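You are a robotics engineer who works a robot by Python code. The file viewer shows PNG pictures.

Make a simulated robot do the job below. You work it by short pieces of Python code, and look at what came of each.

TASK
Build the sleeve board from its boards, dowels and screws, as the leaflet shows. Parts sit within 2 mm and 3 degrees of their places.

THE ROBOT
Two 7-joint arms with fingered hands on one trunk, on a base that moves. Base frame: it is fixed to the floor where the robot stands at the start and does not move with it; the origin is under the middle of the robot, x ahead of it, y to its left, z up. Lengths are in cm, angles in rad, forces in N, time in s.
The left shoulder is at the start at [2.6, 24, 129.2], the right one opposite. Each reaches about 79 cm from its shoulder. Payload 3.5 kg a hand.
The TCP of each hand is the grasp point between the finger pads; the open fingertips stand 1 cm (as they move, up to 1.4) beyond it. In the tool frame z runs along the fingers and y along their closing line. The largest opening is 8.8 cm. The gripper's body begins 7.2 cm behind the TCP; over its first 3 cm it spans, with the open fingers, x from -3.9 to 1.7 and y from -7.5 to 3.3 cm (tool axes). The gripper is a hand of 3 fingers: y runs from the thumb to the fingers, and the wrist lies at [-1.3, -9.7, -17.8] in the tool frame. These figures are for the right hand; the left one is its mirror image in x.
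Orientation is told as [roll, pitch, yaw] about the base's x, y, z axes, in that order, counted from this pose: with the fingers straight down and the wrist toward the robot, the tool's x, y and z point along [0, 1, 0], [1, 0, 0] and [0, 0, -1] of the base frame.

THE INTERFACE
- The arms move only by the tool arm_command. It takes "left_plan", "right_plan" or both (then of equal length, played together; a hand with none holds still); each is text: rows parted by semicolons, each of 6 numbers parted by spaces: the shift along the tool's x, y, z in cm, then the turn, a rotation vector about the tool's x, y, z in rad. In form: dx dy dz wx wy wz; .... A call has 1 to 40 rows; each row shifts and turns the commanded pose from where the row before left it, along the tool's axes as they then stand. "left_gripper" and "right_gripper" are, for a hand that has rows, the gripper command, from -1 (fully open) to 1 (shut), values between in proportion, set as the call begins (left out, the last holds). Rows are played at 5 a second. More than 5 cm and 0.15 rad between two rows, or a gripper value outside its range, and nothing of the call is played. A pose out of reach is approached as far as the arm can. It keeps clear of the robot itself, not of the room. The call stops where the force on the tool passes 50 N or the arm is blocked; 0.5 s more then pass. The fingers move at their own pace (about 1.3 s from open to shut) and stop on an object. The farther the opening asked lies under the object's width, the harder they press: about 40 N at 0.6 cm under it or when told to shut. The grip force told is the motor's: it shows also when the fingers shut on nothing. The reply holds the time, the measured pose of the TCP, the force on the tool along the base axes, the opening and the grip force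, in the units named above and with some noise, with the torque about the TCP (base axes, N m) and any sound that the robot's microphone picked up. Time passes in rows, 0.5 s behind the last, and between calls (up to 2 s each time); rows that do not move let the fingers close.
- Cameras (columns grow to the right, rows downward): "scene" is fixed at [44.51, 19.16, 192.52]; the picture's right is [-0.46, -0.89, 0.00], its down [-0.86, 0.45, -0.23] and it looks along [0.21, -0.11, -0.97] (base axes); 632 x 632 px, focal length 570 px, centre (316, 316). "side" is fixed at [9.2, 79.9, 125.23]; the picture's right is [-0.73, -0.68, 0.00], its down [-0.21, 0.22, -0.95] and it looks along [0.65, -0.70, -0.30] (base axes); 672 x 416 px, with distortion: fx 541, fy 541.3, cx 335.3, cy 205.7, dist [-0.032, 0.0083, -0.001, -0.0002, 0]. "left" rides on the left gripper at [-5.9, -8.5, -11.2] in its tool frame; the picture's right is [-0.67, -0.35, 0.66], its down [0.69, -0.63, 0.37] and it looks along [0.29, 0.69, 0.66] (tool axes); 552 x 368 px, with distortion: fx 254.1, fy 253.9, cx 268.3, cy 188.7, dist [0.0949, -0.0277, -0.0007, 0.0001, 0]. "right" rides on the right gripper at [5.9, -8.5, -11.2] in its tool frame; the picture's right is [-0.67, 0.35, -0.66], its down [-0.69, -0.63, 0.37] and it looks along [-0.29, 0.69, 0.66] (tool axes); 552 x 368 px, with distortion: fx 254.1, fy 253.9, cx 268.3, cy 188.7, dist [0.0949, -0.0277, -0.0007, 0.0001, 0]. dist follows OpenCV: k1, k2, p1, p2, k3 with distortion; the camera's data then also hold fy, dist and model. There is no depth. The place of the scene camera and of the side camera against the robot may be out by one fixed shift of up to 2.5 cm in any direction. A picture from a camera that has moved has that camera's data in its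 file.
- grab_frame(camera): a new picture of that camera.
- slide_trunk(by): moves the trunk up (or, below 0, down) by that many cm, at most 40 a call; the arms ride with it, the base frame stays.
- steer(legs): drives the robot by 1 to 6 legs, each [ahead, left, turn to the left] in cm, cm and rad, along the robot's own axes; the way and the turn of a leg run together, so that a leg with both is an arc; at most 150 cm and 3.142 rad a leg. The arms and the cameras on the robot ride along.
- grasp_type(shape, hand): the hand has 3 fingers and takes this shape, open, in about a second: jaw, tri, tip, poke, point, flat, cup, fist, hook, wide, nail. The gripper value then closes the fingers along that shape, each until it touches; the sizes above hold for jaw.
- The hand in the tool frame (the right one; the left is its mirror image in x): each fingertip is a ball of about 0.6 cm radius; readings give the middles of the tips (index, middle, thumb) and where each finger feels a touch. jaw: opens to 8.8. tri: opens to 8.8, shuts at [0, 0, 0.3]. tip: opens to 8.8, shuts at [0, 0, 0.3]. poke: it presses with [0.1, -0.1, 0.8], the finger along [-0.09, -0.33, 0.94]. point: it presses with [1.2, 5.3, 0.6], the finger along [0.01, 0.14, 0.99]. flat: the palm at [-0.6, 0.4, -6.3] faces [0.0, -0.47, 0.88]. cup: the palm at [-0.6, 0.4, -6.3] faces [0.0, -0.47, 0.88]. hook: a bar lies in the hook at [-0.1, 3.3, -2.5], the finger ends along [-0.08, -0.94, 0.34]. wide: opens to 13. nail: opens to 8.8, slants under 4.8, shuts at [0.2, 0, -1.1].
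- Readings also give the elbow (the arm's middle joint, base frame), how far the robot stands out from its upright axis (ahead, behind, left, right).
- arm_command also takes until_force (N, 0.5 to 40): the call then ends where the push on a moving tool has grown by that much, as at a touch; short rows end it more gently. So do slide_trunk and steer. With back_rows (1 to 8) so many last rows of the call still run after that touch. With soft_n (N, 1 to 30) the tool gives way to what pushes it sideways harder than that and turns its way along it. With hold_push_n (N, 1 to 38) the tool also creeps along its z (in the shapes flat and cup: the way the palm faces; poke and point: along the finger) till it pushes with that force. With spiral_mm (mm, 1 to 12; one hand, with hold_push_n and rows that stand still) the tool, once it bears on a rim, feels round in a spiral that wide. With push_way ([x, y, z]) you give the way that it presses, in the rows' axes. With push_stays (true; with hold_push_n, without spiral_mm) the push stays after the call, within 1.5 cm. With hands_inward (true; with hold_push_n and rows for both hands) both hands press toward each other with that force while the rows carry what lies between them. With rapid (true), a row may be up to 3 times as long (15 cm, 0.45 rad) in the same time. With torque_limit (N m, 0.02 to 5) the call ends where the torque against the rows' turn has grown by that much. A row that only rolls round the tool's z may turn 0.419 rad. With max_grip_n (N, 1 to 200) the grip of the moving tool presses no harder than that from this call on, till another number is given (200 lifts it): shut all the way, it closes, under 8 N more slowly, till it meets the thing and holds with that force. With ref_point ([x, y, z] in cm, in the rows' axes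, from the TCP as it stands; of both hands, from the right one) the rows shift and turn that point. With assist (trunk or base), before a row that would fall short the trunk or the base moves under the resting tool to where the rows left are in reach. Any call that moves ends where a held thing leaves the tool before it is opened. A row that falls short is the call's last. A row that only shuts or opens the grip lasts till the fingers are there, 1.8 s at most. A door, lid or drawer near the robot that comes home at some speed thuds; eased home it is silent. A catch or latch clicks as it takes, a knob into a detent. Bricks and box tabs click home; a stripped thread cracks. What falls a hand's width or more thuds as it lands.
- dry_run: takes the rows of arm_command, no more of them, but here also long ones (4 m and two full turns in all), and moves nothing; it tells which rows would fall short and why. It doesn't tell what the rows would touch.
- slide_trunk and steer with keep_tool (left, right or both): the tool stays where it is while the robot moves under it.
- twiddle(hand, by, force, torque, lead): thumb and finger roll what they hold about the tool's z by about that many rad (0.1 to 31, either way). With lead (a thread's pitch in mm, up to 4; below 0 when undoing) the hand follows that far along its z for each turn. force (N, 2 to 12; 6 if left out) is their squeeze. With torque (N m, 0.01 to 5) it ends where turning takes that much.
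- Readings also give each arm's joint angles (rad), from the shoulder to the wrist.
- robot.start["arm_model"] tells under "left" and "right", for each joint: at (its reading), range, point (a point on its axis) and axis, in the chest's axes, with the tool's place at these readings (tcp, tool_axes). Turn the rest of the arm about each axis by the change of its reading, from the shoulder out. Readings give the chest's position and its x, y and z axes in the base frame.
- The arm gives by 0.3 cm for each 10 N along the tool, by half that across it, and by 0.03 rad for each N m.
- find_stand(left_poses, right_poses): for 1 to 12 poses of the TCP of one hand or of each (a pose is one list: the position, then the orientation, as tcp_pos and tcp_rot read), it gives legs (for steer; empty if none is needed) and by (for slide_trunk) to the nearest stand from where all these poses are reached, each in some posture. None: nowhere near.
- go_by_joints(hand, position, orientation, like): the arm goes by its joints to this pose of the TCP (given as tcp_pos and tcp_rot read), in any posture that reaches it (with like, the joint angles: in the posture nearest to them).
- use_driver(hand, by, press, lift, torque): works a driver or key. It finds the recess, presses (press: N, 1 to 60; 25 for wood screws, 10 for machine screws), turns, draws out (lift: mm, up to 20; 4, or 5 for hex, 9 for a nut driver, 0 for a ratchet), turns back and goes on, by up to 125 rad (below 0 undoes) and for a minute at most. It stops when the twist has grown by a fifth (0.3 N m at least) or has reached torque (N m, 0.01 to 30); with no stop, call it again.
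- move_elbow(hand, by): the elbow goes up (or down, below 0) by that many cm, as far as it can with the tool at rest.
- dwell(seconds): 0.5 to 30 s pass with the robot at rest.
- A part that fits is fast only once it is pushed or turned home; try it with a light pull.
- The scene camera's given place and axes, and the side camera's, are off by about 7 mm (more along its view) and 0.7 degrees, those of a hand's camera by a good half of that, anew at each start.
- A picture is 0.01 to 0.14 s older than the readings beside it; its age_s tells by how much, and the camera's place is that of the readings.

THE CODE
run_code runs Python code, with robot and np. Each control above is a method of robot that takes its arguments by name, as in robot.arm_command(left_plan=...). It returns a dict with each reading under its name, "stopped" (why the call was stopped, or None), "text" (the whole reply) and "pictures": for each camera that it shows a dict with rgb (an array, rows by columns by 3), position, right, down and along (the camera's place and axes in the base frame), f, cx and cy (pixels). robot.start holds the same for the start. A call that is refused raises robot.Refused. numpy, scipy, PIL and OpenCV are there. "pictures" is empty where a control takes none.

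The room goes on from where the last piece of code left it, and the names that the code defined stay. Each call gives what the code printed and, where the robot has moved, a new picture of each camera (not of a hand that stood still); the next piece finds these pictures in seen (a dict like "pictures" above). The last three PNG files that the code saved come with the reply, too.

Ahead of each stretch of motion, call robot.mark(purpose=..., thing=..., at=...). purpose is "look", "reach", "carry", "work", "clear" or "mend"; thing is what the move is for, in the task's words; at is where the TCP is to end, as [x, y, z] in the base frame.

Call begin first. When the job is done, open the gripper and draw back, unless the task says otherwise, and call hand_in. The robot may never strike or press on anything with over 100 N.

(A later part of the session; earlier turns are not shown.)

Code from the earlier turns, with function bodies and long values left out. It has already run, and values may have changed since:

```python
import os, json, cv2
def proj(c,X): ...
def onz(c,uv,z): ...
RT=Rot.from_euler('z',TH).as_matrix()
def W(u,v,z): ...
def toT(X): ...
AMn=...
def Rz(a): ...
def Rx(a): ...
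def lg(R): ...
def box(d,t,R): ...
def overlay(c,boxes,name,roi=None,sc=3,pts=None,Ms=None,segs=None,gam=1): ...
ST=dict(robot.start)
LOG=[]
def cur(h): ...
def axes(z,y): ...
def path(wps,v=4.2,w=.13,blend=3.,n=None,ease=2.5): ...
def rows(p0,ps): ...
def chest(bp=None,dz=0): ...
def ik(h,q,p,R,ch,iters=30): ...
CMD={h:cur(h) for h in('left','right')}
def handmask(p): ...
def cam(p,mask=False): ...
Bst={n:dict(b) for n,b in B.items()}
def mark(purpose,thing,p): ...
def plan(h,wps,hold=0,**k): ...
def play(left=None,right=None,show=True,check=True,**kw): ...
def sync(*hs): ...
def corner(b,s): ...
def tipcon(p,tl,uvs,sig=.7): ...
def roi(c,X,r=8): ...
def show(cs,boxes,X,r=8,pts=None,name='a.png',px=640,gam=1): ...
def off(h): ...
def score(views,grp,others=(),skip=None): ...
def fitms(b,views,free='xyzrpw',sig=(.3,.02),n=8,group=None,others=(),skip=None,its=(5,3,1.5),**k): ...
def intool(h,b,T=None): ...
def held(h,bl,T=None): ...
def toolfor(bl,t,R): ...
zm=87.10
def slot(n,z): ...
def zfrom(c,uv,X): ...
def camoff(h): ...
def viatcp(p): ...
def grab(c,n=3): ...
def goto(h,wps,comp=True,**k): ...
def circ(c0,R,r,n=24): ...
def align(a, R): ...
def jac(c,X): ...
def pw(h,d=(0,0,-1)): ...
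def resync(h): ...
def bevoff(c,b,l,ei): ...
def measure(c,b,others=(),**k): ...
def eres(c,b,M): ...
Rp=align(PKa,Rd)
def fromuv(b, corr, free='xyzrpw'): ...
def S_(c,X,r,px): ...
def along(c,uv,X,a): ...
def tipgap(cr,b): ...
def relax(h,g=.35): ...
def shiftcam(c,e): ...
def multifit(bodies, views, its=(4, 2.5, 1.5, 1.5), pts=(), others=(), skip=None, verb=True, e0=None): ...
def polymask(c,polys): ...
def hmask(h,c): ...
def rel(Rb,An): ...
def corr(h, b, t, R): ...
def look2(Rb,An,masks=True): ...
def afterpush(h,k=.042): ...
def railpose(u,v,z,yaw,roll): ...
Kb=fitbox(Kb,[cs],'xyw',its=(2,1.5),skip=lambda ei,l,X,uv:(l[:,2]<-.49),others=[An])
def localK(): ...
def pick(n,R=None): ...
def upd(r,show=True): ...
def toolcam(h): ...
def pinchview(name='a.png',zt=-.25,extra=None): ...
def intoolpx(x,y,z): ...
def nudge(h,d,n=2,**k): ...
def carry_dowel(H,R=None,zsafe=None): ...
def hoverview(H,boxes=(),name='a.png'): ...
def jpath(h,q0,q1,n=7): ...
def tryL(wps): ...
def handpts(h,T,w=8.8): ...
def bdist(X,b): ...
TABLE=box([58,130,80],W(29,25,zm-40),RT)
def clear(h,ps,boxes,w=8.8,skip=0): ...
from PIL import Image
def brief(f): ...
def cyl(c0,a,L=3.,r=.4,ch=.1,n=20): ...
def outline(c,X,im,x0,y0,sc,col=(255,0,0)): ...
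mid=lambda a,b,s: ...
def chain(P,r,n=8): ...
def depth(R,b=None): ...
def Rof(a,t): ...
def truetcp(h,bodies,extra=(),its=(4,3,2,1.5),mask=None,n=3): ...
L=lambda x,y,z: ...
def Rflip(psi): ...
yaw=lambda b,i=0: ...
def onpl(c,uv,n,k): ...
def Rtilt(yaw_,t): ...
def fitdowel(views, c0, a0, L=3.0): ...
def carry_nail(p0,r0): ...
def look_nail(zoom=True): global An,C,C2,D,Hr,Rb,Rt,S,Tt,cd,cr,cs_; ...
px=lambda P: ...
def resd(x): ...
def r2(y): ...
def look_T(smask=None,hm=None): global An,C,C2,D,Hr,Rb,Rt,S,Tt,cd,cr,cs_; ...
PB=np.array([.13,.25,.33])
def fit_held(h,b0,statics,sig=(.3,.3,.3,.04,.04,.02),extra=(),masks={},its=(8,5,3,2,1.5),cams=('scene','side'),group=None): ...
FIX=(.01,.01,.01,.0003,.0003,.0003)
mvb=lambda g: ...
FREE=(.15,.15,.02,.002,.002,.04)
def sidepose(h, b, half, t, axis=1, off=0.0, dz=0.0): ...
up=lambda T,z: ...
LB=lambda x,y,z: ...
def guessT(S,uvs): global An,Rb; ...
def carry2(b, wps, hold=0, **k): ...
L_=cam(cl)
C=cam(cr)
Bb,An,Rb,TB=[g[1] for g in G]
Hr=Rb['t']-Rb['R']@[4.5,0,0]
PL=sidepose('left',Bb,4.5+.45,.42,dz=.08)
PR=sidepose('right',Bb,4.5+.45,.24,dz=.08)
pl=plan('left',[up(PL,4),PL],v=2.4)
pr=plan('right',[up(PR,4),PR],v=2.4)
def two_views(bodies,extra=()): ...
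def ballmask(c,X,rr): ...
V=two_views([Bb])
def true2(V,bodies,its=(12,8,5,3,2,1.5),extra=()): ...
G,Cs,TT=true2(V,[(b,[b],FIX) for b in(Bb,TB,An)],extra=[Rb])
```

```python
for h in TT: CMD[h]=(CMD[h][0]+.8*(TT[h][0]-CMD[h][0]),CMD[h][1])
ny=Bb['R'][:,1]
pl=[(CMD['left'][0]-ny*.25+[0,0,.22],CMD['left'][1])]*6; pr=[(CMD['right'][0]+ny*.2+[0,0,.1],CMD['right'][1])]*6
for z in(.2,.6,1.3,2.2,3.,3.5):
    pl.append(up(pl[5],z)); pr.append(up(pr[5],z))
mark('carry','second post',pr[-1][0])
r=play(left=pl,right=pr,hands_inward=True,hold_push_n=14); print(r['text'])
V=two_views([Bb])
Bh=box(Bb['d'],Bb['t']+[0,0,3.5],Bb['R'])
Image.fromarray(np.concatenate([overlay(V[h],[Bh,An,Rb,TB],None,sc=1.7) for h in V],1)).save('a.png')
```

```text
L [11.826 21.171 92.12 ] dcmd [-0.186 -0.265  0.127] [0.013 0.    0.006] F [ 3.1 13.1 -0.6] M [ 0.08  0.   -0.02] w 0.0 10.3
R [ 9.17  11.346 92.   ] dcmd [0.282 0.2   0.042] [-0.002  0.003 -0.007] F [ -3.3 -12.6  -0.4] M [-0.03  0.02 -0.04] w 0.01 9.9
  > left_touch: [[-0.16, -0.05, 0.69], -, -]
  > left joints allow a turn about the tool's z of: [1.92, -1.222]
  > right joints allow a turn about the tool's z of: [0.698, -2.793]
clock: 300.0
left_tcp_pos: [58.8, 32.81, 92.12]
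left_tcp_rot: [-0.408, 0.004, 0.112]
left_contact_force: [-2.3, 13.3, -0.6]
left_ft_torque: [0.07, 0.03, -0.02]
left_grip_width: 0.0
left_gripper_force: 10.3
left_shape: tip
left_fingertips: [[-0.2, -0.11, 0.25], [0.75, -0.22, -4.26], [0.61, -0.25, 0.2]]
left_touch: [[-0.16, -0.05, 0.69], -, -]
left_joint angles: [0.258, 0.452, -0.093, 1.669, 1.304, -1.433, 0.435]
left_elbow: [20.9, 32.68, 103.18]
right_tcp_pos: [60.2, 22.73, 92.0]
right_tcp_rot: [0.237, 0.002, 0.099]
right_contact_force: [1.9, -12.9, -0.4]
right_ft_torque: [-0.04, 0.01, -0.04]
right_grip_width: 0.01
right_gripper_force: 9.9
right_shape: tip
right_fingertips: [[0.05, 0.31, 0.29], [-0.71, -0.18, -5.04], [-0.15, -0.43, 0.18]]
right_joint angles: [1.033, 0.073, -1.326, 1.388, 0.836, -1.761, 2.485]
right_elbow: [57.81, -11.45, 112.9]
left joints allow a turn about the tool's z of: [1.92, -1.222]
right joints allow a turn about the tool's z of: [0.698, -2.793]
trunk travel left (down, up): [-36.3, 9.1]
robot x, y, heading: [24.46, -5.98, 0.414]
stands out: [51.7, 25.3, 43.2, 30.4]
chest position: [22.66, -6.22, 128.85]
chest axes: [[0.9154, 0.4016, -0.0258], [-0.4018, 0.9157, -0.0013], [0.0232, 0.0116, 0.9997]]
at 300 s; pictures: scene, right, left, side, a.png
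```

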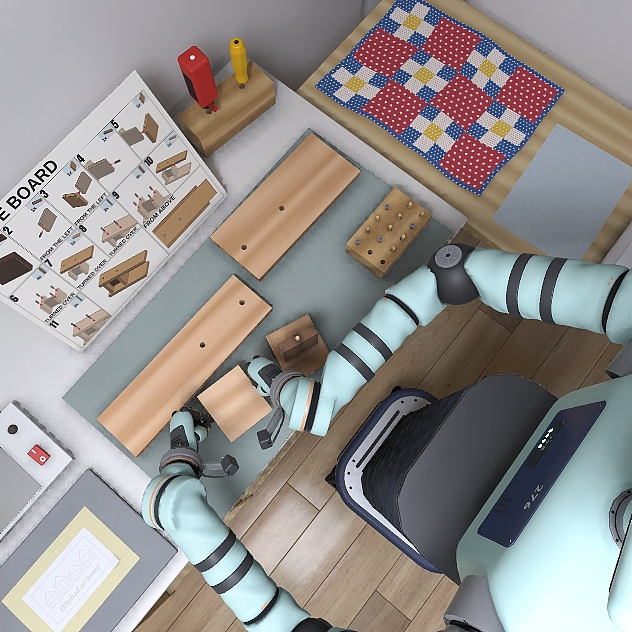

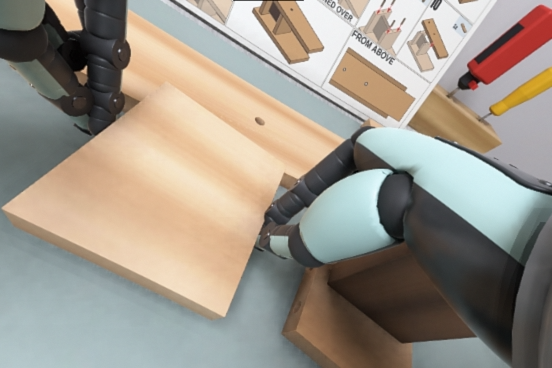

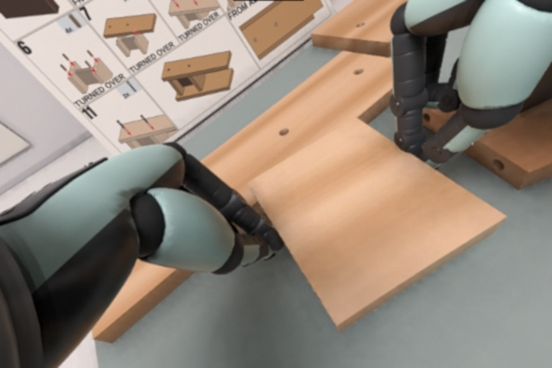

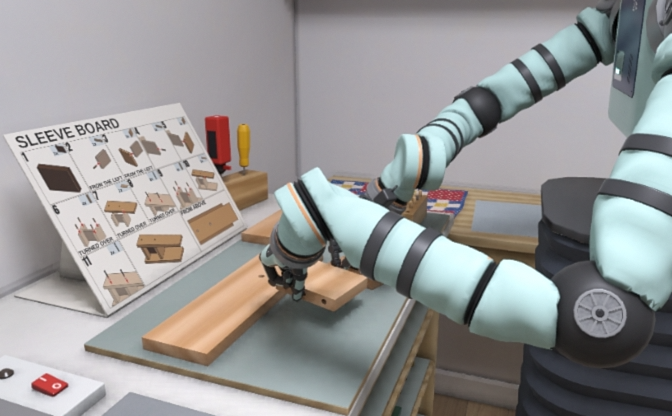

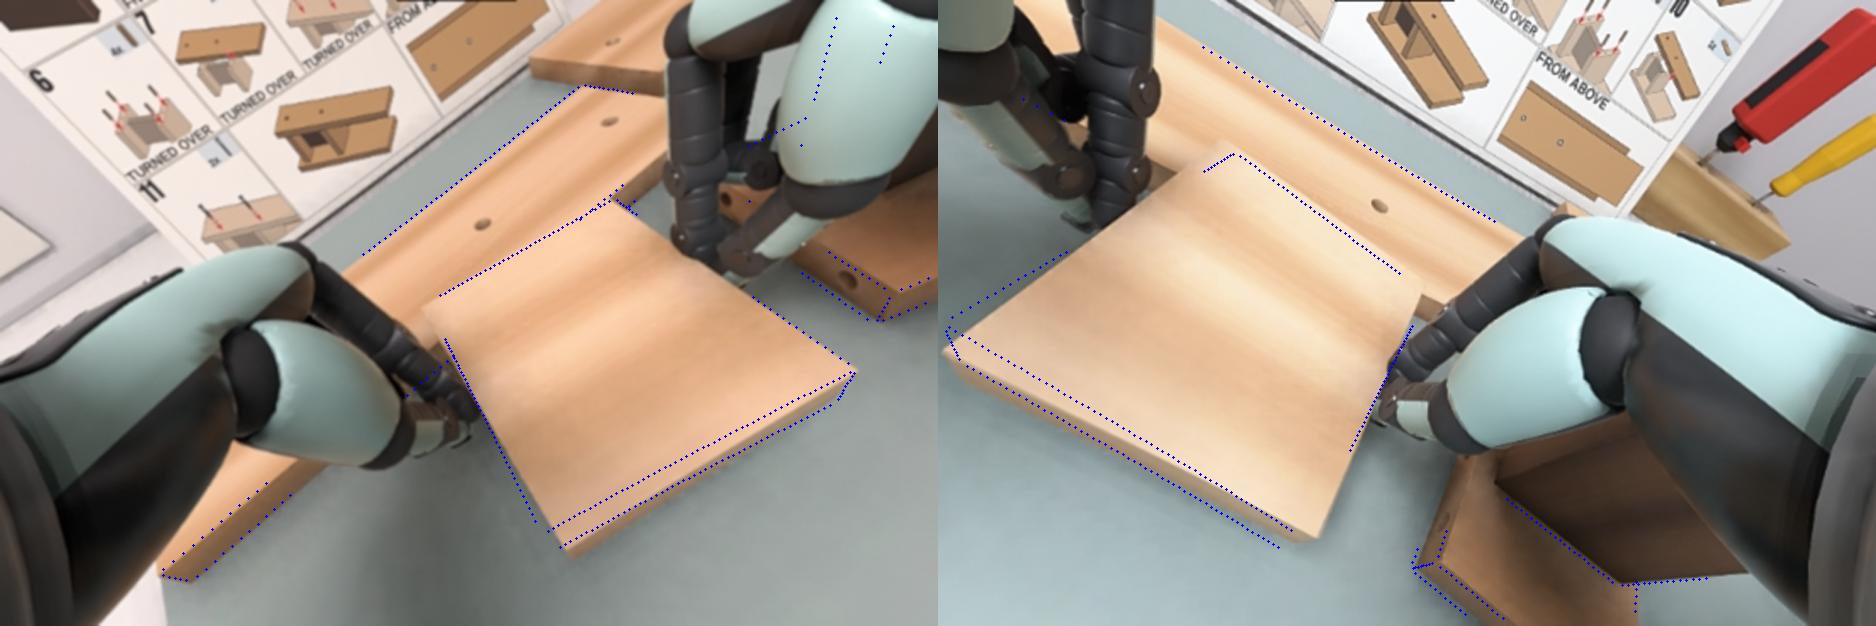

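```python
def allviews(n=4,extra_mask={}):
    V=two_views(None)
    for cn in('scene','side'):
        c=cam(grab(cn,n)); Xs=[];rs=[]
        for h in('left','right'):
            X,rr=armpts(h); Xs.append(X); rs.append(rr)
        c['mask']=ballmask(c,np.concatenate(Xs),np.concatenate(rs)+.4)
        V[cn]=c
    return V
def armpts(h):
    T=cur(h); X,rr=handpts(h,T,ST[h+'_grip_width']); X=np.r_[X,(X[:3]+X[[3,4,7]])/2,(X[[3,4,7]]+X[[5,6,8]])/2]; rr=np.r_[rr,[.9]*6]
    el=np.array(ST[h+'_elbow']); wr=X[14]; s=np.linspace(0,1,9)[:,None]
    ch=np.array(ST['chest position']); ax=np.array(ST['chest axes']); sh=ch+ax.T@[4.8,24 if h=='left' else -24,.4]
    cm=X[15]; X=np.r_[X,wr+(el-wr)*s,el+(sh-el)*s,cm+(X[13]-cm)*s[1:6]]; rr=np.r_[rr,[5.]*9,[6.]*9,[1.2]*5]
    return X,rr
V=allviews()
Bh=fromuv(Bh,[(V['left'],[-5,4.5,.9],(338,324)),(V['left'],[-5,-4.5,.9],(506,217)),(V['left'],[5,-4.5,.9],(359,118)),(V['right'],[-5,4.5,.9],(2,208)),(V['right'],[-5,-4.5,.9],(224,317)),(V['right'],[5,4.5,.9],(167,83))])
G,Cs,TT=true2(V,[(Bh,[Bh],(.3,.3,.3,.04,.04,.04)),(TB,[TB],FIX),(An,[An],FREE),(Rb,[Rb],FREE)],its=(8,5,3,2,1.5))
Bh,An,Rb=G[0][1],G[2][1],G[3][1]
print(toT(Bh['t']),lg(RT.T@Bh['R']),yaw(An),yaw(Rb,2)-np.pi)
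for h in TT:
    p,R=TT[h]; tips=p+np.array(ST[h+'_fingertips'])[[0,2]]@R.T; print(h,toT(p),(p-CMD[h][0])@RT,'tips in B',(tips-Bh['t'])@Bh['R'])
Image.fromarray(np.concatenate([overlay(c,[Bh,An,Rb,TB],None,sc=1.7) for c in Cs[:2]],1)).save('a.png')
```

```text
pts rms 1.46
 body 0 [10.211 16.403 91.575] moved [ 0.018  0.123  0.064 -0.034  0.011 -0.004]
 body 1 [22.535 16.472 88.031] moved [ 0.     0.001  0.007 -0.    -0.     0.   ]
 body 2 [ 8.054  1.37  88.012] moved [-0.051 -0.029  0.     0.    -0.    -0.003]
 body 3 [ 8.095  1.359 93.4  ] moved [-0.033 -0.039 -0.008  0.001  0.    -0.004]
 view 0 [ 0.095  0.059 -0.089 -0.002 -0.003 -0.002] [(0, 0, 209, 0.1), (1, 0, 100, 0.12), (2, 0, 45, 0.16)]
 view 1 [-0.052  0.109 -0.135 -0.002 -0.    -0.002] [(0, 0, 245, 0.07), (1, 0, 48, 0.05), (2, 0, 52, 0.07), (3, 0, 46, 0.07)]
 view 2 [-0.017  0.014 -0.04   0.     0.     0.   ] [(0, 0, 27, 0.11), (1, 0, 120, 0.04), (2, 0, 32, 0.07), (3, 0, 64, 0.1)]
 view 3 [ 0.019 -0.04  -0.018  0.     0.001 -0.   ] [(0, 0, 57, 0.09), (1, 0, 209, 0.17)]
[10.211 16.403 91.575] [ 0.01 -0.06 -0.22] -0.39260191018620444 -0.36213594438861296
left [11.955 21.185 92.059] [-0.057 -0.25   0.066] tips in B [[ 0.545  4.778  0.223]
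 [ 0.444  5.545 -0.061]]
right [ 9.107 11.417 91.876] [ 0.218  0.271 -0.082] tips in B [[ 0.332 -5.016  0.094]
 [-0.419 -5.171  0.202]]
at 301 s; pictures: a.png
```

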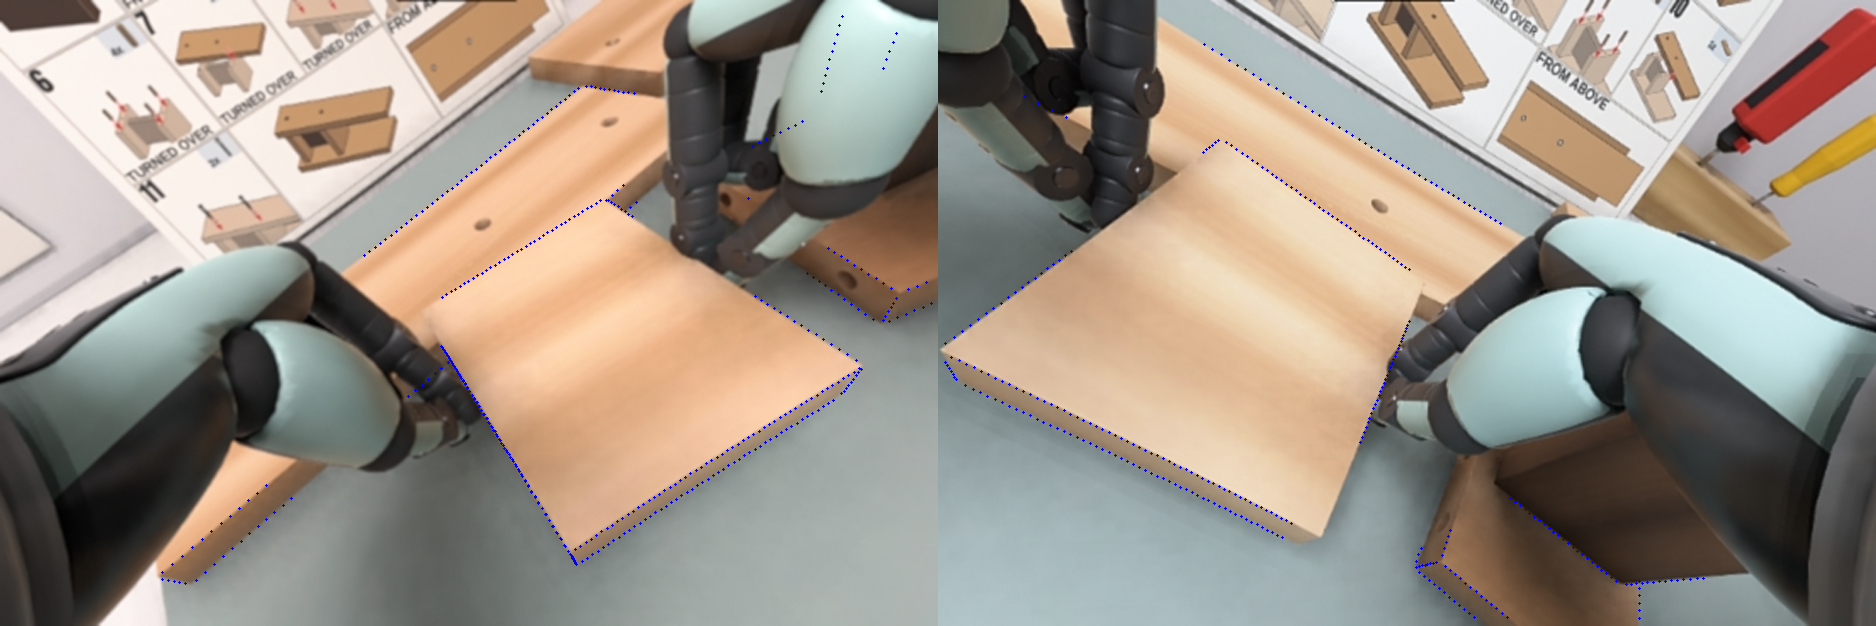

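```python
Hr=Rb['t']-Rb['R']@[4.5,0,0]; Hr[2]=97.94
for h in TT: CMD[h]=(TT[h][0],CMD[h][1])
Rg=RT@Rz(-.365); tg=np.r_[Hr[:2],100.55]
t1=Bh['t'].copy(); t1[2]=101.3
P2=carry2(Bh,[(t1,mid(Bh['R'],Rg,.45)),(np.r_[Hr[:2],101.3]+RT@[.2,1.5,0],Rg),(tg,Rg)],v=1.5,blend=4,ease=3)
print(len(P2['left'])); clear('right',P2['right'],dict(rail=Rb,dowel=box([.8,.8,2.2],Hr,RT)),w=0)
mark('carry','second post',P2['right'][-1][0])
r=play(**P2,hands_inward=True,hold_push_n=14); print(ST['left_fingertips'],ST['right_fingertips'],ST['clock'])
V=allviews(); Bh=box(Bh['d'],tg,Rg)
Image.fromarray(np.concatenate([overlay(V[h],[Bh,An,Rb,TB],None,sc=1.7) for h in('left','right')],1)).save('a.png')
```

```text
19
right {'rail': (2.4, 'row', 17, 'pt', 0), 'dowel': (1.5, 'row', 12, 'pt', 1)}
L [  9.746   3.908 100.9  ] dcmd [-0.803 -1.936 -0.01 ] [ 0.005 -0.006  0.006] F [-0.2 -0.2 -0.2] M [ 0.01 -0.    0.  ] w 0.0 10.0
R [  6.966  -1.788 101.02 ] dcmd [0.652 1.621 0.085] [-0.    -0.001  0.004] F [-0.3  0.7 -0.7] M [-0.02 -0.01  0.  ] w 0.01 10.3
  > left joints allow a turn about the tool's z of: [2.269, -1.222]
  > right joints allow a turn about the tool's z of: [0.175, -1.571]
[[-0.2, -0.11, 0.25], [0.74, -0.23, -4.03], [0.61, -0.25, 0.2]] [[0.13, 0.16, 0.26], [-0.71, -0.18, -5.04], [-0.15, -0.43, 0.18]] 305.3
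at 306 s; pictures: scene, right, left, side, a.png
```

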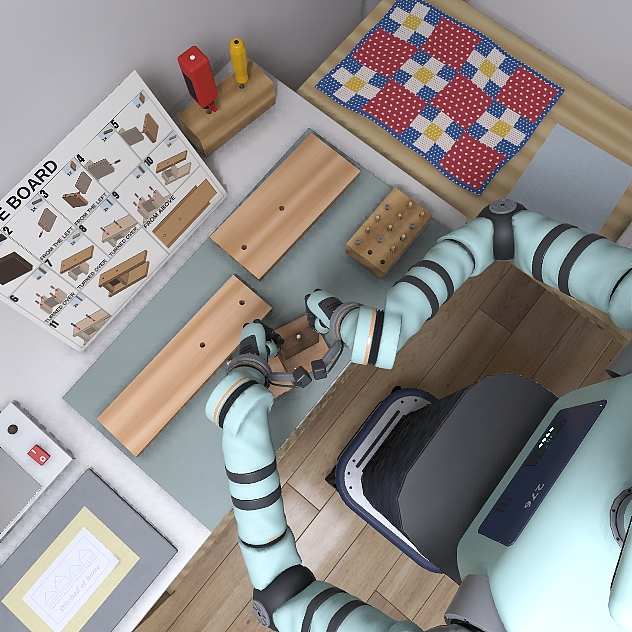

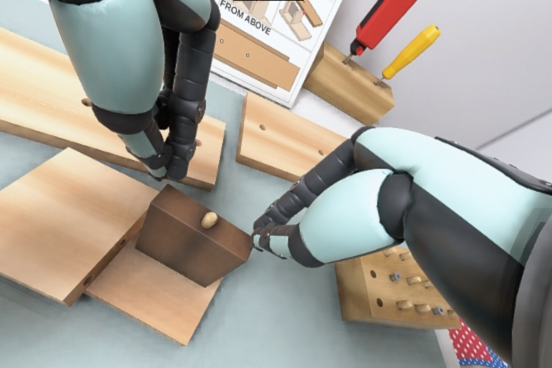

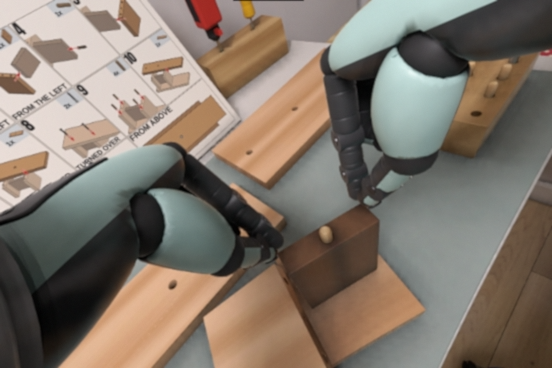

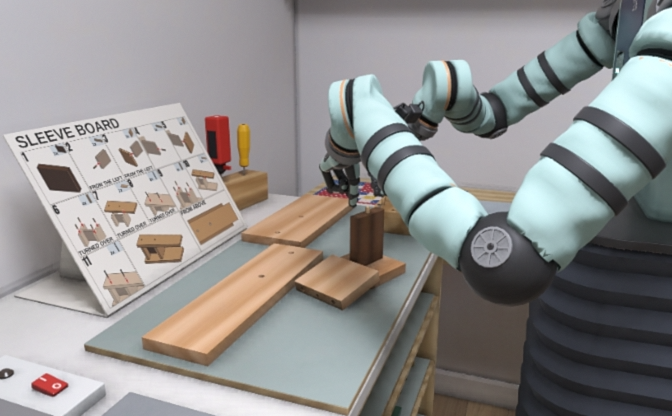

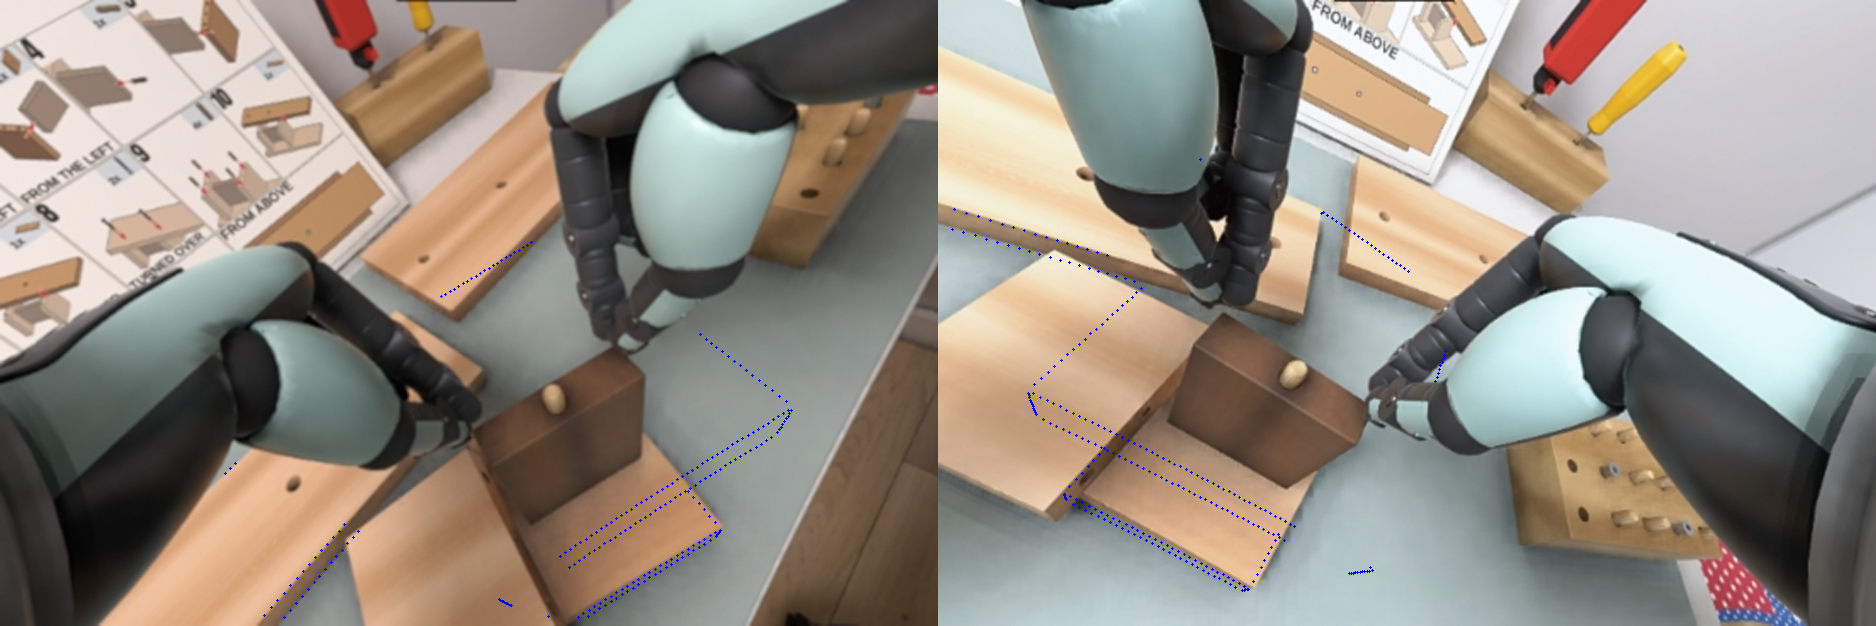

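```python
print(r['text'])
sync()
a=overlay(V['side'],[An,Rb,TB],None,roi=(260,190,440,330),sc=5); Image.fromarray(a).save('b.png')
Bn=box(Bb['d'],W(10.5,10.5,88.9),RT@Rz(-.4)@Rx(-.2))
Bn=fromuv(Bn,[(V['right'],[5,4.5,.9],(68,147)),(V['right'],[-5,-4.5,.9],(62,301)),(V['right'],[-5,-4.5,-.9],(70,305)),(V['left'],[5,4.5,.9],(204,319)),(V['side'],[-5,4.5,.9],(340,301)),(V['side'],[5,4.5,.9],(295,282)),(V['side'],[-5,-4.5,.9],(379,270))])
print(toT(Bn['t']),lg(RT.T@Bn['R']))
G,Cs,TT=true2(V,[(Bn,[Bn],(.3,.3,.3,.04,.04,.04)),(TB,[TB],(.1,.1,.01,.0003,.0003,.005)),(Bst['F'],[Bst['F']],FIX),(Kb,[Kb],FIX),(An,[An],FREE),(Rb,[Rb],FREE)],its=(8,5,3,2,1.5))
Bn,TB,An,Rb=G[0][1],G[1][1],G[4][1],G[5][1]
print(toT(Bn['t']),lg(RT.T@Bn['R']),yaw(An),yaw(Rb,2)-np.pi,yaw(TB))
cor=lambda b:np.array([b['t']+b['R']@(b['d']/2*[i,j,k]) for k in(-1,1) for i in(-1,1) for j in(-1,1)])
print(toT(cor(Bn)))
Image.fromarray(np.concatenate([overlay(c,[Bn,An,Rb,TB],None,sc=1.7) for c in Cs[:2]],1)).save('a.png')
```

```text
clock: 305.3
left_tcp_pos: [63.64, 16.11, 100.9]
left_tcp_rot: [-0.434, 0.054, -0.033]
left_contact_force: [-0.1, -0.3, -0.2]
left_ft_torque: [0.01, 0.0, 0.0]
left_grip_width: 0.0
left_gripper_force: 10.0
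left_shape: tip
left_fingertips: [[-0.2, -0.11, 0.25], [0.74, -0.23, -4.03], [0.61, -0.25, 0.2]]
left_joint angles: [0.534, 0.375, -0.436, 1.845, 1.285, -1.642, 0.977]
left_elbow: [29.19, 31.98, 105.48]
right_tcp_pos: [63.31, 9.78, 101.02]
right_tcp_rot: [0.219, 0.056, -0.036]
right_contact_force: [-0.5, 0.5, -0.7]
right_ft_torque: [-0.01, -0.02, 0.0]
right_grip_width: 0.01
right_gripper_force: 10.3
right_shape: tip
right_fingertips: [[0.13, 0.16, 0.26], [-0.71, -0.18, -5.04], [-0.15, -0.43, 0.18]]
right_joint angles: [0.845, 0.389, -0.997, 1.984, 1.21, -2.386, 2.693]
right_elbow: [60.78, -22.26, 111.0]
left joints allow a turn about the tool's z of: [2.269, -1.222]
right joints allow a turn about the tool's z of: [0.175, -1.571]
trunk travel left (down, up): [-36.3, 9.1]
robot x, y, heading: [24.46, -5.98, 0.414]
stands out: [50.0, 25.3, 39.2, 35.9]
chest position: [22.64, -6.37, 128.9]
chest axes: [[0.9154, 0.4016, -0.0258], [-0.4018, 0.9157, -0.0004], [0.0235, 0.0107, 0.9997]]
 pts rms 0.83
[10.417  9.612 88.947] [-0.222  0.055 -0.383]
 body 0 [10.464  9.579 88.941] moved [ 0.048 -0.033 -0.006  0.008 -0.023 -0.009]
 body 1 [22.605 16.462 88.033] moved [ 0.07  -0.009  0.009 -0.    -0.     0.001]
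 body 2 [ 28.514 -19.284  88.005] moved [-0.006  0.012 -0.008 -0.    -0.     0.   ]
 body 3 [  9.051 -26.48   89.417] moved [-0.002 -0.007  0.004  0.    -0.     0.   ]
 body 4 [ 8.157  1.045 88.012] moved [ 0.104 -0.325  0.    -0.001 -0.001 -0.023]
 body 5 [ 8.209  1.047 93.405] moved [ 0.114 -0.311  0.005  0.    -0.    -0.024]
 view 0 [ 0.185  0.002 -0.089 -0.002  0.001 -0.003] [(0, 0, 35, 0.1), (1, 0, 54, 0.09), (2, 0, 112, 0.07), (3, 0, 9, 0.22), (4, 0, 25, 0.04), (5, 0, 145, 0.1)]
 view 1 [ 0.161  0.137  0.011 -0.004  0.005 -0.003] [(0, 0, 115, 0.11), (1, 0, 71, 0.16), (2, 0, 131, 0.1), (3, 0, 86, 0.2), (4, 0, 100, 0.1), (5, 0, 201, 0.14)]
 view 2 [ 0.018  0.003 -0.058  0.    -0.    -0.   ] [(1, 0, 118, 0.04), (2, 0, 89, 0.05), (3, 0, 102, 0.51), (4, 0, 8, 0.09), (5, 0, 24, 0.12)]
 view 3 [ 0.056 -0.057 -0.023  0.     0.     0.   ] [(0, 0, 151, 0.11), (1, 0, 304, 0.15), (2, 0, 197, 0.14), (3, 0, 25, 0.14), (4, 0, 61, 0.11), (5, 0, 85, 0.16)]
[10.464  9.579 88.941] [-0.21   0.035 -0.394] -0.41592826448195225 -0.38656104401573055 -0.03368064914531816
[[ 4.083  7.267 88.971]
 [ 7.481 15.385 87.085]
 [13.313  3.42  89.038]
 [16.711 11.537 87.152]
 [ 4.218  7.62  90.731]
 [ 7.616 15.738 88.845]
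 [13.448  3.772 90.798]
 [16.845 11.89  88.912]]
at 306 s; pictures: b.png, a.png
```

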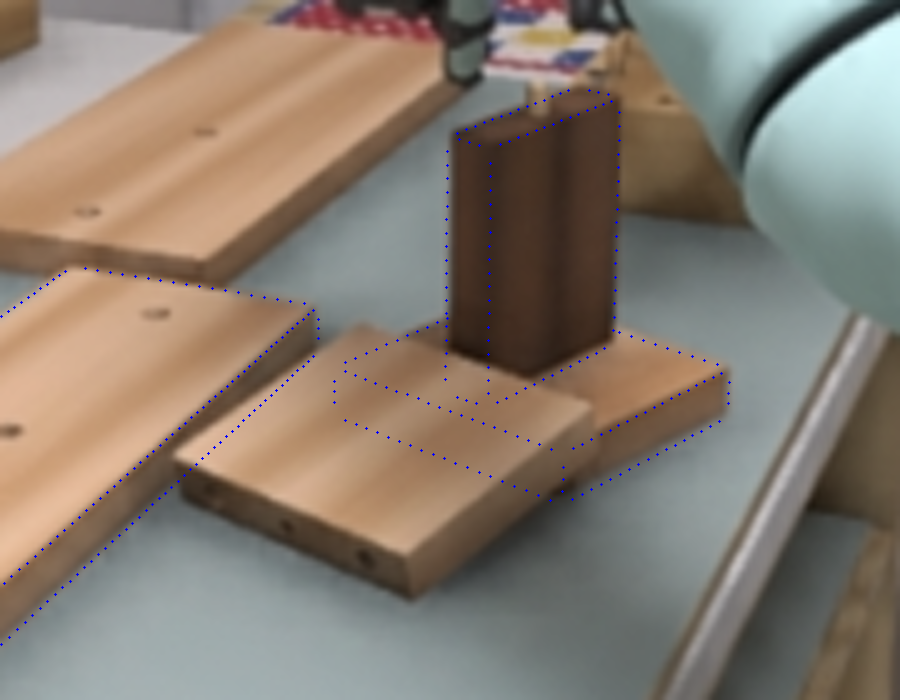

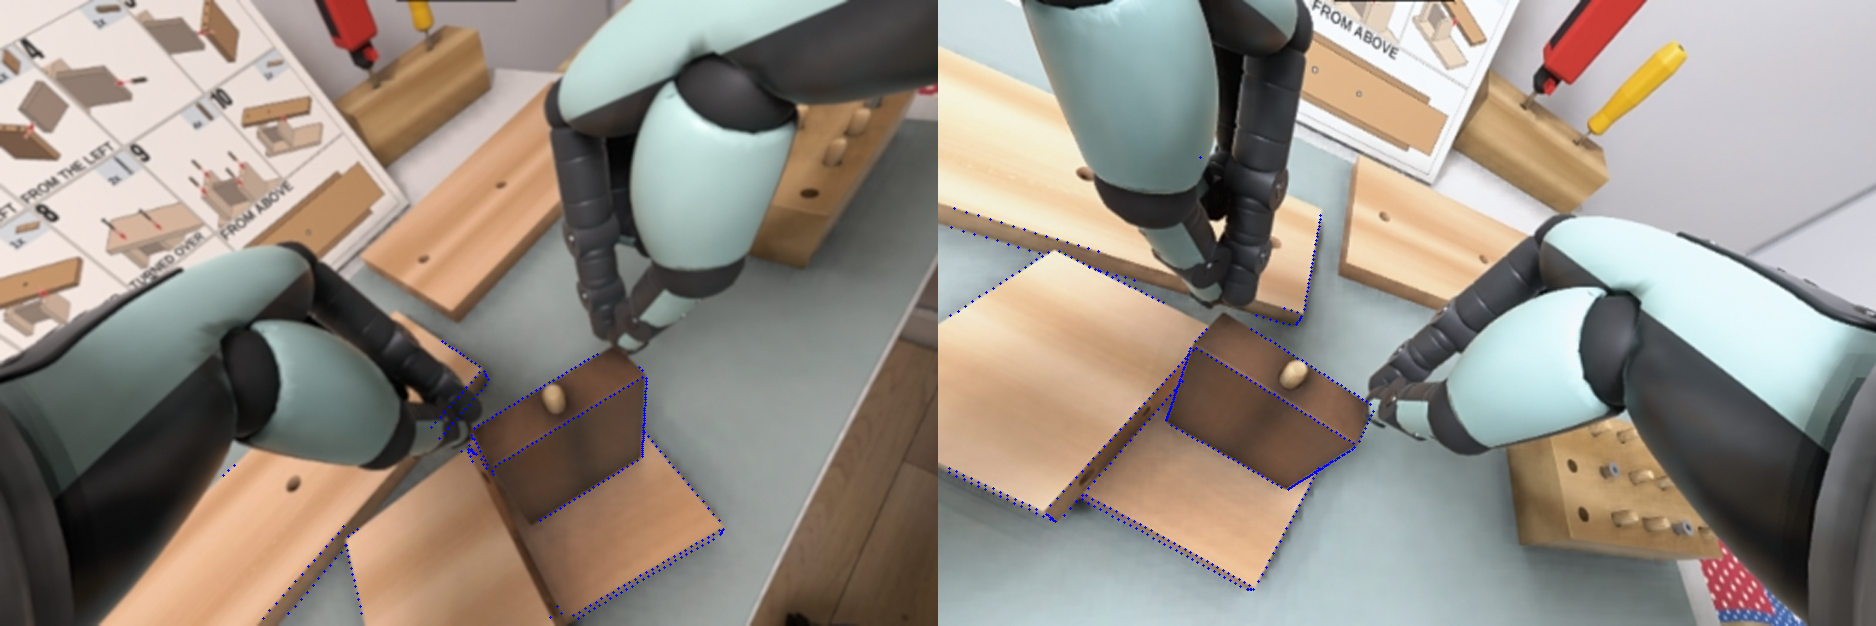

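```python
print(TABLE['d'],toT(TABLE['t']))
vs=np.linspace(-36,36,73)
pts=np.concatenate([[W(0,v,zm) for v in vs],[W(-1.5,v,zm-.6) for v in vs[::2]],[W(-3,v,zm-.6) for v in vs[::4]]])
a=overlay(Cs[3],[],None,roi=(300,220,480,416),sc=4,pts=pts)
b=overlay(Cs[0],[],None,roi=(372,172,552,368),sc=4,pts=pts)
c=overlay(Cs[2],[],None,roi=(190,400,370,596),sc=4,pts=pts)
Image.fromarray(np.concatenate([a,b,c],1)).save('a.png')
```

```text
[ 58. 130.  80.] [29.    25.    47.113]
at 306 s; pictures: none, as the robot has not moved
```

```python
print(a.shape,b.shape,c.shape)
Image.fromarray(np.concatenate([a,b,c],1)).resize((1620,588)).save('edge.png')
```

```text
(784, 720, 3) (784, 720, 3) (784, 720, 3)
at 306 s; pictures: edge.png
```

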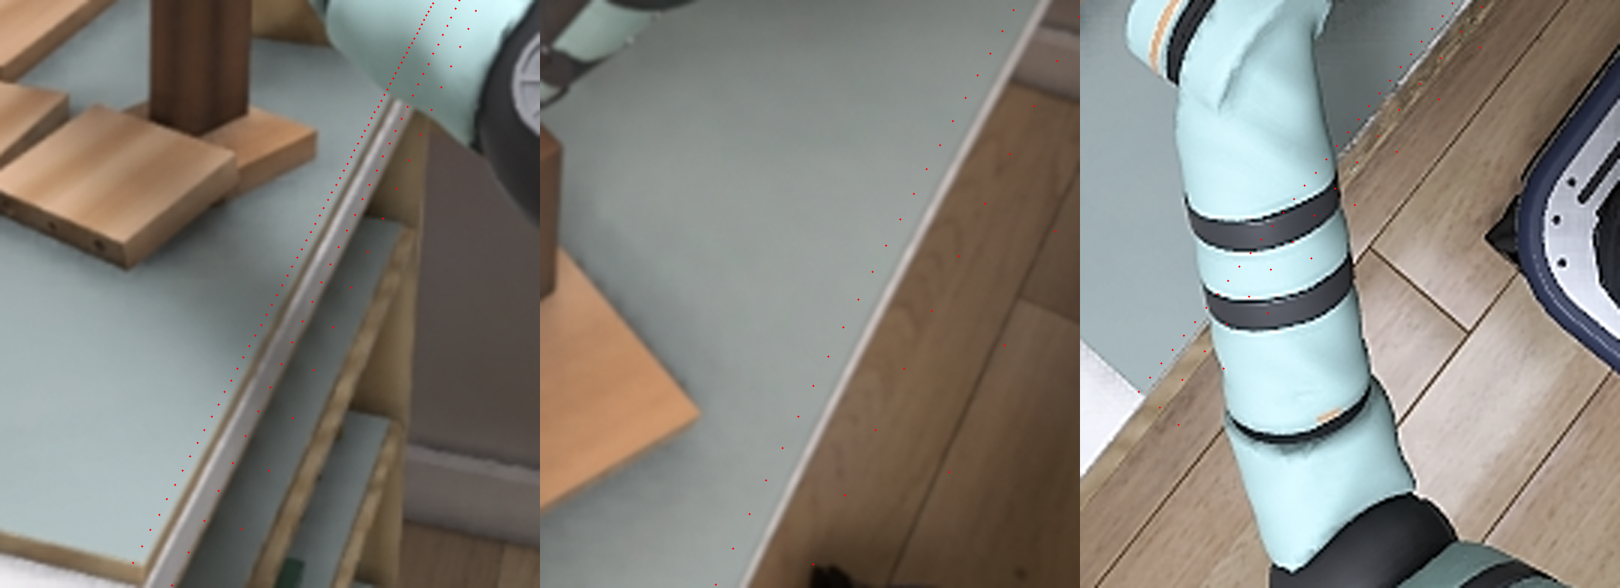

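```python
f2=lambda x,y:(372+(x-540)/3,172+y/3); f1=lambda x,y:(300+x/3,220+y/3)
print('mat',toT(onz(Cs[0],[f2(1036,5),f2(745,582)],zm)),toT(onz(Cs[3],[f1(388,100),f1(146,567)],zm)))
print('bench',toT(onz(Cs[0],[f2(1048,5),f2(756,585)],zm-.8)),toT(onz(Cs[3],[f1(400,100),f1(150,585)],zm-.8)))
def multik(h,T,bp=None,dz=0,n=40,seed=0):
    rng=np.random.default_rng(seed); rg=AMn[h]['rng']; ch=chest(bp,dz); out=[]
    for i in range(n):
        q0=rg[:,0]+(rg[:,1]-rg[:,0])*(.15+.7*rng.random(7)); q0[:4]=np.array(ST[h+'_joint angles'])[:4]+rng.normal(0,.2,4)
        q,ep,er,el,wr=ik(h,q0,*T,ch,60)
        if ep<.2 and er<.01 and all(np.abs(q-o[0])[4:].max()>.8 for o in out): out.append((q,el,wr))
    for q,el,wr in out: print('  ',np.round(q,2),'elbow',np.round(toT(el)),'wrist',np.round(toT(wr)))
    return out
print(ST['left_joint angles'])
for az in(0,-.39,-.8):
  for ys in(-1,1):
    print('az',az,'fingers','below' if ys<0 else 'on top')
    R=axes([np.cos(az),np.sin(az),0],[0,0,ys])
    multik('left',(W(-2.3,14.5,88.0),R))
```

```text
mat [[ -0.405 -19.455  87.113]
 [ -0.454   1.503  87.113]] [[ -0.376 -11.262  87.113]
 [ -0.518  36.07   87.113]]
bench [[ -0.739 -20.356  86.313]
 [ -0.74    1.251  86.313]] [[ -0.769 -13.482  86.313]
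 [ -0.656  35.999  86.313]]
[0.534, 0.375, -0.436, 1.845, 1.285, -1.642, 0.977]
az 0 fingers below
   [ 0.05  0.64 -1.14  2.05  2.09  1.43  1.  ] elbow [-31.  39. 103.] wrist [-20.  13.  98.]
   [-0.4   0.24 -0.64  2.03 -0.41 -0.94 -2.08] elbow [-44.  28. 101.] wrist [-20.  13.  98.]
   [ 0.24  0.7  -1.34  2.06 -0.12 -1.58 -1.09] elbow [-26.  40. 105.] wrist [-20.  13.  98.]
az 0 fingers on top
   [-0.15  0.18 -0.66  1.11 -0.03  1.75 -0.99] elbow [-37.  27.  99.] wrist [-20.  16.  78.]
   [-0.24  0.01 -0.36  1.1  -2.47 -1.66 -2.89] elbow [-39.  22.  99.] wrist [-20.  16.  78.]
   [ 0.26  0.41 -1.52  1.12 -0.92 -2.4  -3.  ] elbow [-26.  32. 101.] wrist [-20.  16.  78.]
az -0.39 fingers below
   [ 0.19  0.91 -1.26  2.1   2.32  1.    1.14] elbow [-28.  45. 109.] wrist [-19.  20.  98.]
   [-0.16  0.72 -0.84  2.09 -0.17 -0.78 -2.04] elbow [-37.  41. 105.] wrist [-19.  20.  98.]
   [-0.59 -0.2  -0.12  2.06  0.71 -0.89  2.5 ] elbow [-47.  16. 103.] wrist [-19.  20.  98.]
   [ 0.54  0.94 -1.68  2.1  -0.27 -1.22 -1.07] elbow [-20.  45. 112.] wrist [-19.  20.  98.]
az -0.39 fingers on top
   [-0.08  0.36 -0.75  1.12 -0.09  1.7  -0.66] elbow [-34.  32. 100.] wrist [-18.  22.  78.]
   [-0.23 -0.05 -0.01  1.11 -0.92  1.69 -0.18] elbow [-38.  22.  99.] wrist [-18.  22.  78.]
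   [-0.13  0.28 -0.58  1.11 -2.4  -1.65 -2.68] elbow [-36.  30. 100.] wrist [-18.  22.  78.]
   [-0.13 -0.37  0.6   1.11  2.84 -2.   -1.88] elbow [-35.  14. 100.] wrist [-18.  22.  78.]
az -0.8 fingers below
   [ 0.44  1.1  -1.47  2.04  2.38  0.5   1.38] elbow [-23.  48. 115.] wrist [-16.  26.  98.]
   [-0.25  0.67 -0.52  2.01 -2.54  0.6  -0.58] elbow [-39.  41. 105.] wrist [-16.  26.  98.]
   [-0.42  0.01 -0.02  2.    1.19 -1.25  2.36] elbow [-44.  23. 101.] wrist [-16.  26.  98.]
   [ 0.4   1.1  -1.43  2.04 -0.48 -0.48 -1.56] elbow [-24.  48. 114.] wrist [-16.  26.  98.]
   [ 0.04  0.98 -0.96  2.03  0.17 -0.37 -2.49] elbow [-31.  47. 110.] wrist [-16.  26.  98.]
az -0.8 fingers on top
   [ 0.07  0.46 -0.82  0.99 -0.31  1.82 -0.36] elbow [-30.  35. 101.] wrist [-14.  28.  78.]
   [ 0.06  0.46 -0.81  0.99 -2.32 -1.82 -2.35] elbow [-30.  35. 101.] wrist [-14.  28.  78.]
   [ 0.   -0.19  0.6   0.99  2.85 -2.26 -1.48] elbow [-32.  19.  99.] wrist [-14.  28.  78.]
   [-0.08  0.06  0.04  0.98 -1.23  1.93  0.04] elbow [-34.  25.  99.] wrist [-14.  28.  78.]
at 306 s; pictures: none, as the robot has not moved
```

```python
seen_={}
for t in LOG:
    t=t['text'] if isinstance(t,dict) else t
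    ls=t.split('\n')
    for h in('left','right'):
        sh=[l for l in ls if l.startswith(h+'_shape')]; ft=[l for l in ls if l.startswith(h+'_fingertips')]; w_=[l for l in ls if l.startswith(h+'_grip_width')]
        if sh and ft: seen_[(sh[0],round(float(w_[0].split()[-1])))]=ft[0]
for k in sorted(seen_): print(k,seen_[k])
print(Rp.T@RT,PB)
Hr=Rb['t']-Rb['R']@[4.5,0,0]; Hr[2]=97.94
Be=box(Bb['d'],W(.95,14.6,zm+.9),RT@Rz(-.39))
for az in(-.6,-.8,-1.,-1.2):
    R=axes([np.cos(az),np.sin(az),0],[0,0,-1]); Pg=(W(-2.5,14.6,zm+.9),R); Pp=(Pg[0]-R[:,2]*5,R)
    d=Hr+[0,0,2.6]-Be['t']
    seq=[(W(6,14,103),mid(CMD['left'][1],R,.35)),(W(-5,18,96),mid(CMD['left'][1],R,.85)),Pp,Pg,up(Pg,13),(Pg[0]+d,R),(Pg[0]+d-[0,0,1.7],R)]
    ps=path([CMD['left']]+seq,v=9,w=.3,ease=0)
    print(az,len(ps),robot.dry_run(left_plan=rows(CMD['left'],ps))['text'])
```

```text
('left_shape: jaw', 0) left_fingertips: [[-0.46, -0.34, 0.1], [0.93, 0.03, 0.02], [0.07, 0.2, -0.04]]
('left_shape: jaw', 6) left_fingertips: [[-0.56, 3.39, 0.44], [0.84, 3.49, 0.27], [-0.02, -4.14, 0.16]]
('left_shape: jaw', 7) left_fingertips: [[-0.53, 3.4, 0.4], [0.95, 3.48, 0.37], [-0.07, -4.23, 0.32]]
('left_shape: jaw', 9) left_fingertips: [[-0.43, 4.87, 0.21], [0.9, 4.95, 0.4], [-0.02, -5.09, 0.04]]
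('left_shape: tip', 0) left_fingertips: [[-0.2, -0.11, 0.25], [0.74, -0.23, -4.03], [0.61, -0.25, 0.2]]
('left_shape: tip', 2) left_fingertips: [[-0.1, 0.78, 0.09], [0.79, -0.34, -4.46], [-0.09, -0.66, -0.14]]
('left_shape: tip', 3) left_fingertips: [[-0.05, 2.15, 0.4], [0.67, -0.28, -4.09], [-0.01, -2.16, 0.22]]
('left_shape: tip', 8) left_fingertips: [[0.04, 4.51, 0.31], [0.74, -0.22, -3.99], [-0.07, -4.94, 0.11]]
('left_shape: wide', 2) left_fingertips: [[-0.44, 1.24, 0.3], [1.01, 1.76, 0.32], [-0.05, -1.24, 0.12]]
('left_shape: wide', 3) left_fingertips: [[-0.56, 1.53, 0.17], [0.91, 1.83, 0.21], [-0.09, -1.13, 0.0]]
('left_shape: wide', 8) left_fingertips: [[-0.48, 4.78, 0.2], [0.99, 4.7, 0.33], [0.0, -5.25, 0.03]]
('left_shape: wide', 9) left_fingertips: [[-0.48, 5.38, -0.07], [0.95, 5.21, 0.34], [0.04, -5.65, -0.16]]
('left_shape: wide', 11) left_fingertips: [[-0.55, 6.04, -0.41], [1.03, 6.12, -0.29], [0.04, -6.12, -0.45]]
('left_shape: wide', 12) left_fingertips: [[-0.51, 6.28, -0.7], [0.83, 6.28, -0.48], [0.01, -6.43, -0.7]]
('left_shape: wide', 13) left_fingertips: [[-0.59, 6.83, -1.12], [0.89, 7.04, -0.9], [0.23, -6.95, -1.21]]
('right_shape: jaw', 0) right_fingertips: [[0.51, 0.08, 0.24], [-1.03, 0.71, 0.44], [0.06, -0.42, 0.18]]
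('right_shape: jaw', 1) right_fingertips: [[0.46, 1.1, 0.36], [-0.93, 1.06, 0.24], [0.0, -1.43, 0.24]]
('right_shape: jaw', 2) right_fingertips: [[0.48, 1.57, 0.29], [-1.0, 1.49, 0.34], [-0.06, -1.57, 0.15]]
('right_shape: jaw', 4) right_fingertips: [[0.69, 2.68, 0.41], [-0.88, 2.82, 0.24], [-0.01, -2.93, 0.33]]
('right_shape: jaw', 5) right_fingertips: [[0.51, 3.11, 0.34], [-0.85, 3.05, 0.33], [-0.03, -3.26, 0.25]]
('right_shape: jaw', 8) right_fingertips: [[0.53, 4.98, 0.22], [-0.89, 4.5, 0.33], [-0.02, -5.07, 0.06]]
('right_shape: jaw', 9) right_fingertips: [[0.48, 4.95, 0.18], [-0.84, 4.97, 0.36], [0.06, -5.05, 0.07]]
('right_shape: nail', 0) right_fingertips: [[0.38, 0.44, -1.17], [-0.68, -0.3, -4.52], [0.14, -0.86, -1.21]]
('right_shape: nail', 1) right_fingertips: [[0.28, 0.7, -1.12], [-0.77, -0.17, -4.69], [0.29, -0.89, -1.17]]
('right_shape: nail', 2) right_fingertips: [[0.14, 1.56, -1.05], [-0.7, -0.28, -3.97], [0.27, -1.52, -1.23]]
('right_shape: nail', 3) right_fingertips: [[0.11, 1.97, -1.03], [-0.69, -0.33, -3.99], [0.09, -2.11, -1.25]]
('right_shape: nail', 8) right_fingertips: [[0.04, 4.73, 0.2], [-0.76, -0.25, -3.5], [-0.03, -4.88, 0.17]]
('right_shape: nail', 9) right_fingertips: [[-0.04, 4.88, 0.18], [-0.72, -0.32, -3.97], [0.04, -4.85, 0.16]]
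('right_shape: poke', 0) right_fingertips: [[0.16, -0.05, 0.23], [-0.82, -0.26, -3.9], [0.51, -0.29, -3.44]]
('right_shape: tip', 0) right_fingertips: [[0.13, 0.16, 0.26], [-0.71, -0.18, -5.04], [-0.15, -0.43, 0.18]]
('right_shape: tip', 1) right_fingertips: [[0.06, 0.68, 0.2], [-0.71, -0.14, -4.91], [0.06, -0.71, 0.03]]
('right_shape: tip', 2) right_fingertips: [[0.05, 1.36, 0.36], [-0.79, -0.27, -4.0], [-0.1, -1.47, 0.21]]
('right_shape: tip', 3) right_fingertips: [[0.07, 2.1, 0.36], [-0.7, -0.4, -4.0], [0.02, -2.06, 0.15]]
('right_shape: tip', 5) right_fingertips: [[-0.04, 3.21, 0.38], [-0.79, -0.26, -3.93], [-0.02, -3.3, 0.35]]
('right_shape: tip', 6) right_fingertips: [[-0.04, 3.51, 0.3], [-0.81, -0.32, -3.85], [-0.04, -3.72, 0.21]]
('right_shape: tip', 8) right_fingertips: [[0.02, 4.76, 0.22], [-0.82, -0.26, -3.9], [-0.04, -4.8, 0.22]]
('right_shape: wide', 9) right_fingertips: [[0.52, 5.38, 0.02], [-0.92, 5.31, 0.19], [0.24, -6.05, -0.28]]
('right_shape: wide', 10) right_fingertips: [[0.44, 5.21, 0.08], [-0.9, 5.07, 0.37], [0.05, -5.8, -0.26]]
('right_shape: wide', 11) right_fingertips: [[0.47, 6.22, -0.61], [-0.9, 6.3, -0.45], [0.02, -6.43, -0.74]]
('right_shape: wide', 12) right_fingertips: [[0.52, 6.42, -0.64], [-0.96, 6.44, -0.62], [0.06, -6.37, -0.7]]
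('right_shape: wide', 13) right_fingertips: [[0.49, 7.0, -1.29], [-0.98, 7.1, -1.13], [0.01, -7.14, -1.29]]
[[-0.015  0.996  0.09 ]
 [ 0.944 -0.015  0.33 ]
 [ 0.33   0.09  -0.94 ]] [0.13 0.25 0.33]
-0.6 13 left hand would fall short: row 12, 13 (row 12: the arm would meet the robot's body; short by 1.4 cm and 0.0 rad; another posture of the arm reaches the last pose; with assist the robot looks for a place from which the rows are in reach)
left fingertips at the last pose, as now bent (base frame): [[60.3, 11.7, 98.9], [56.1, 11.7, 99.2], [60.2, 10.9, 99.2]]
-0.8 12 every row is in reach
left fingertips at the last pose, as now bent (base frame): [[60.4, 11.6, 98.9], [56.2, 12.4, 99.2], [60.1, 10.9, 99.1]]
-1.0 12 every row is in reach
left fingertips at the last pose, as now bent (base frame): [[60.4, 11.6, 99.0], [56.4, 13.2, 99.2], [60.0, 10.9, 99.2]]
-1.2 12 every row is in reach
left fingertips at the last pose, as now bent (base frame): [[60.4, 11.5, 98.9], [56.8, 13.9, 99.2], [59.8, 11.0, 99.1]]
at 308 s; pictures: scene, side
```

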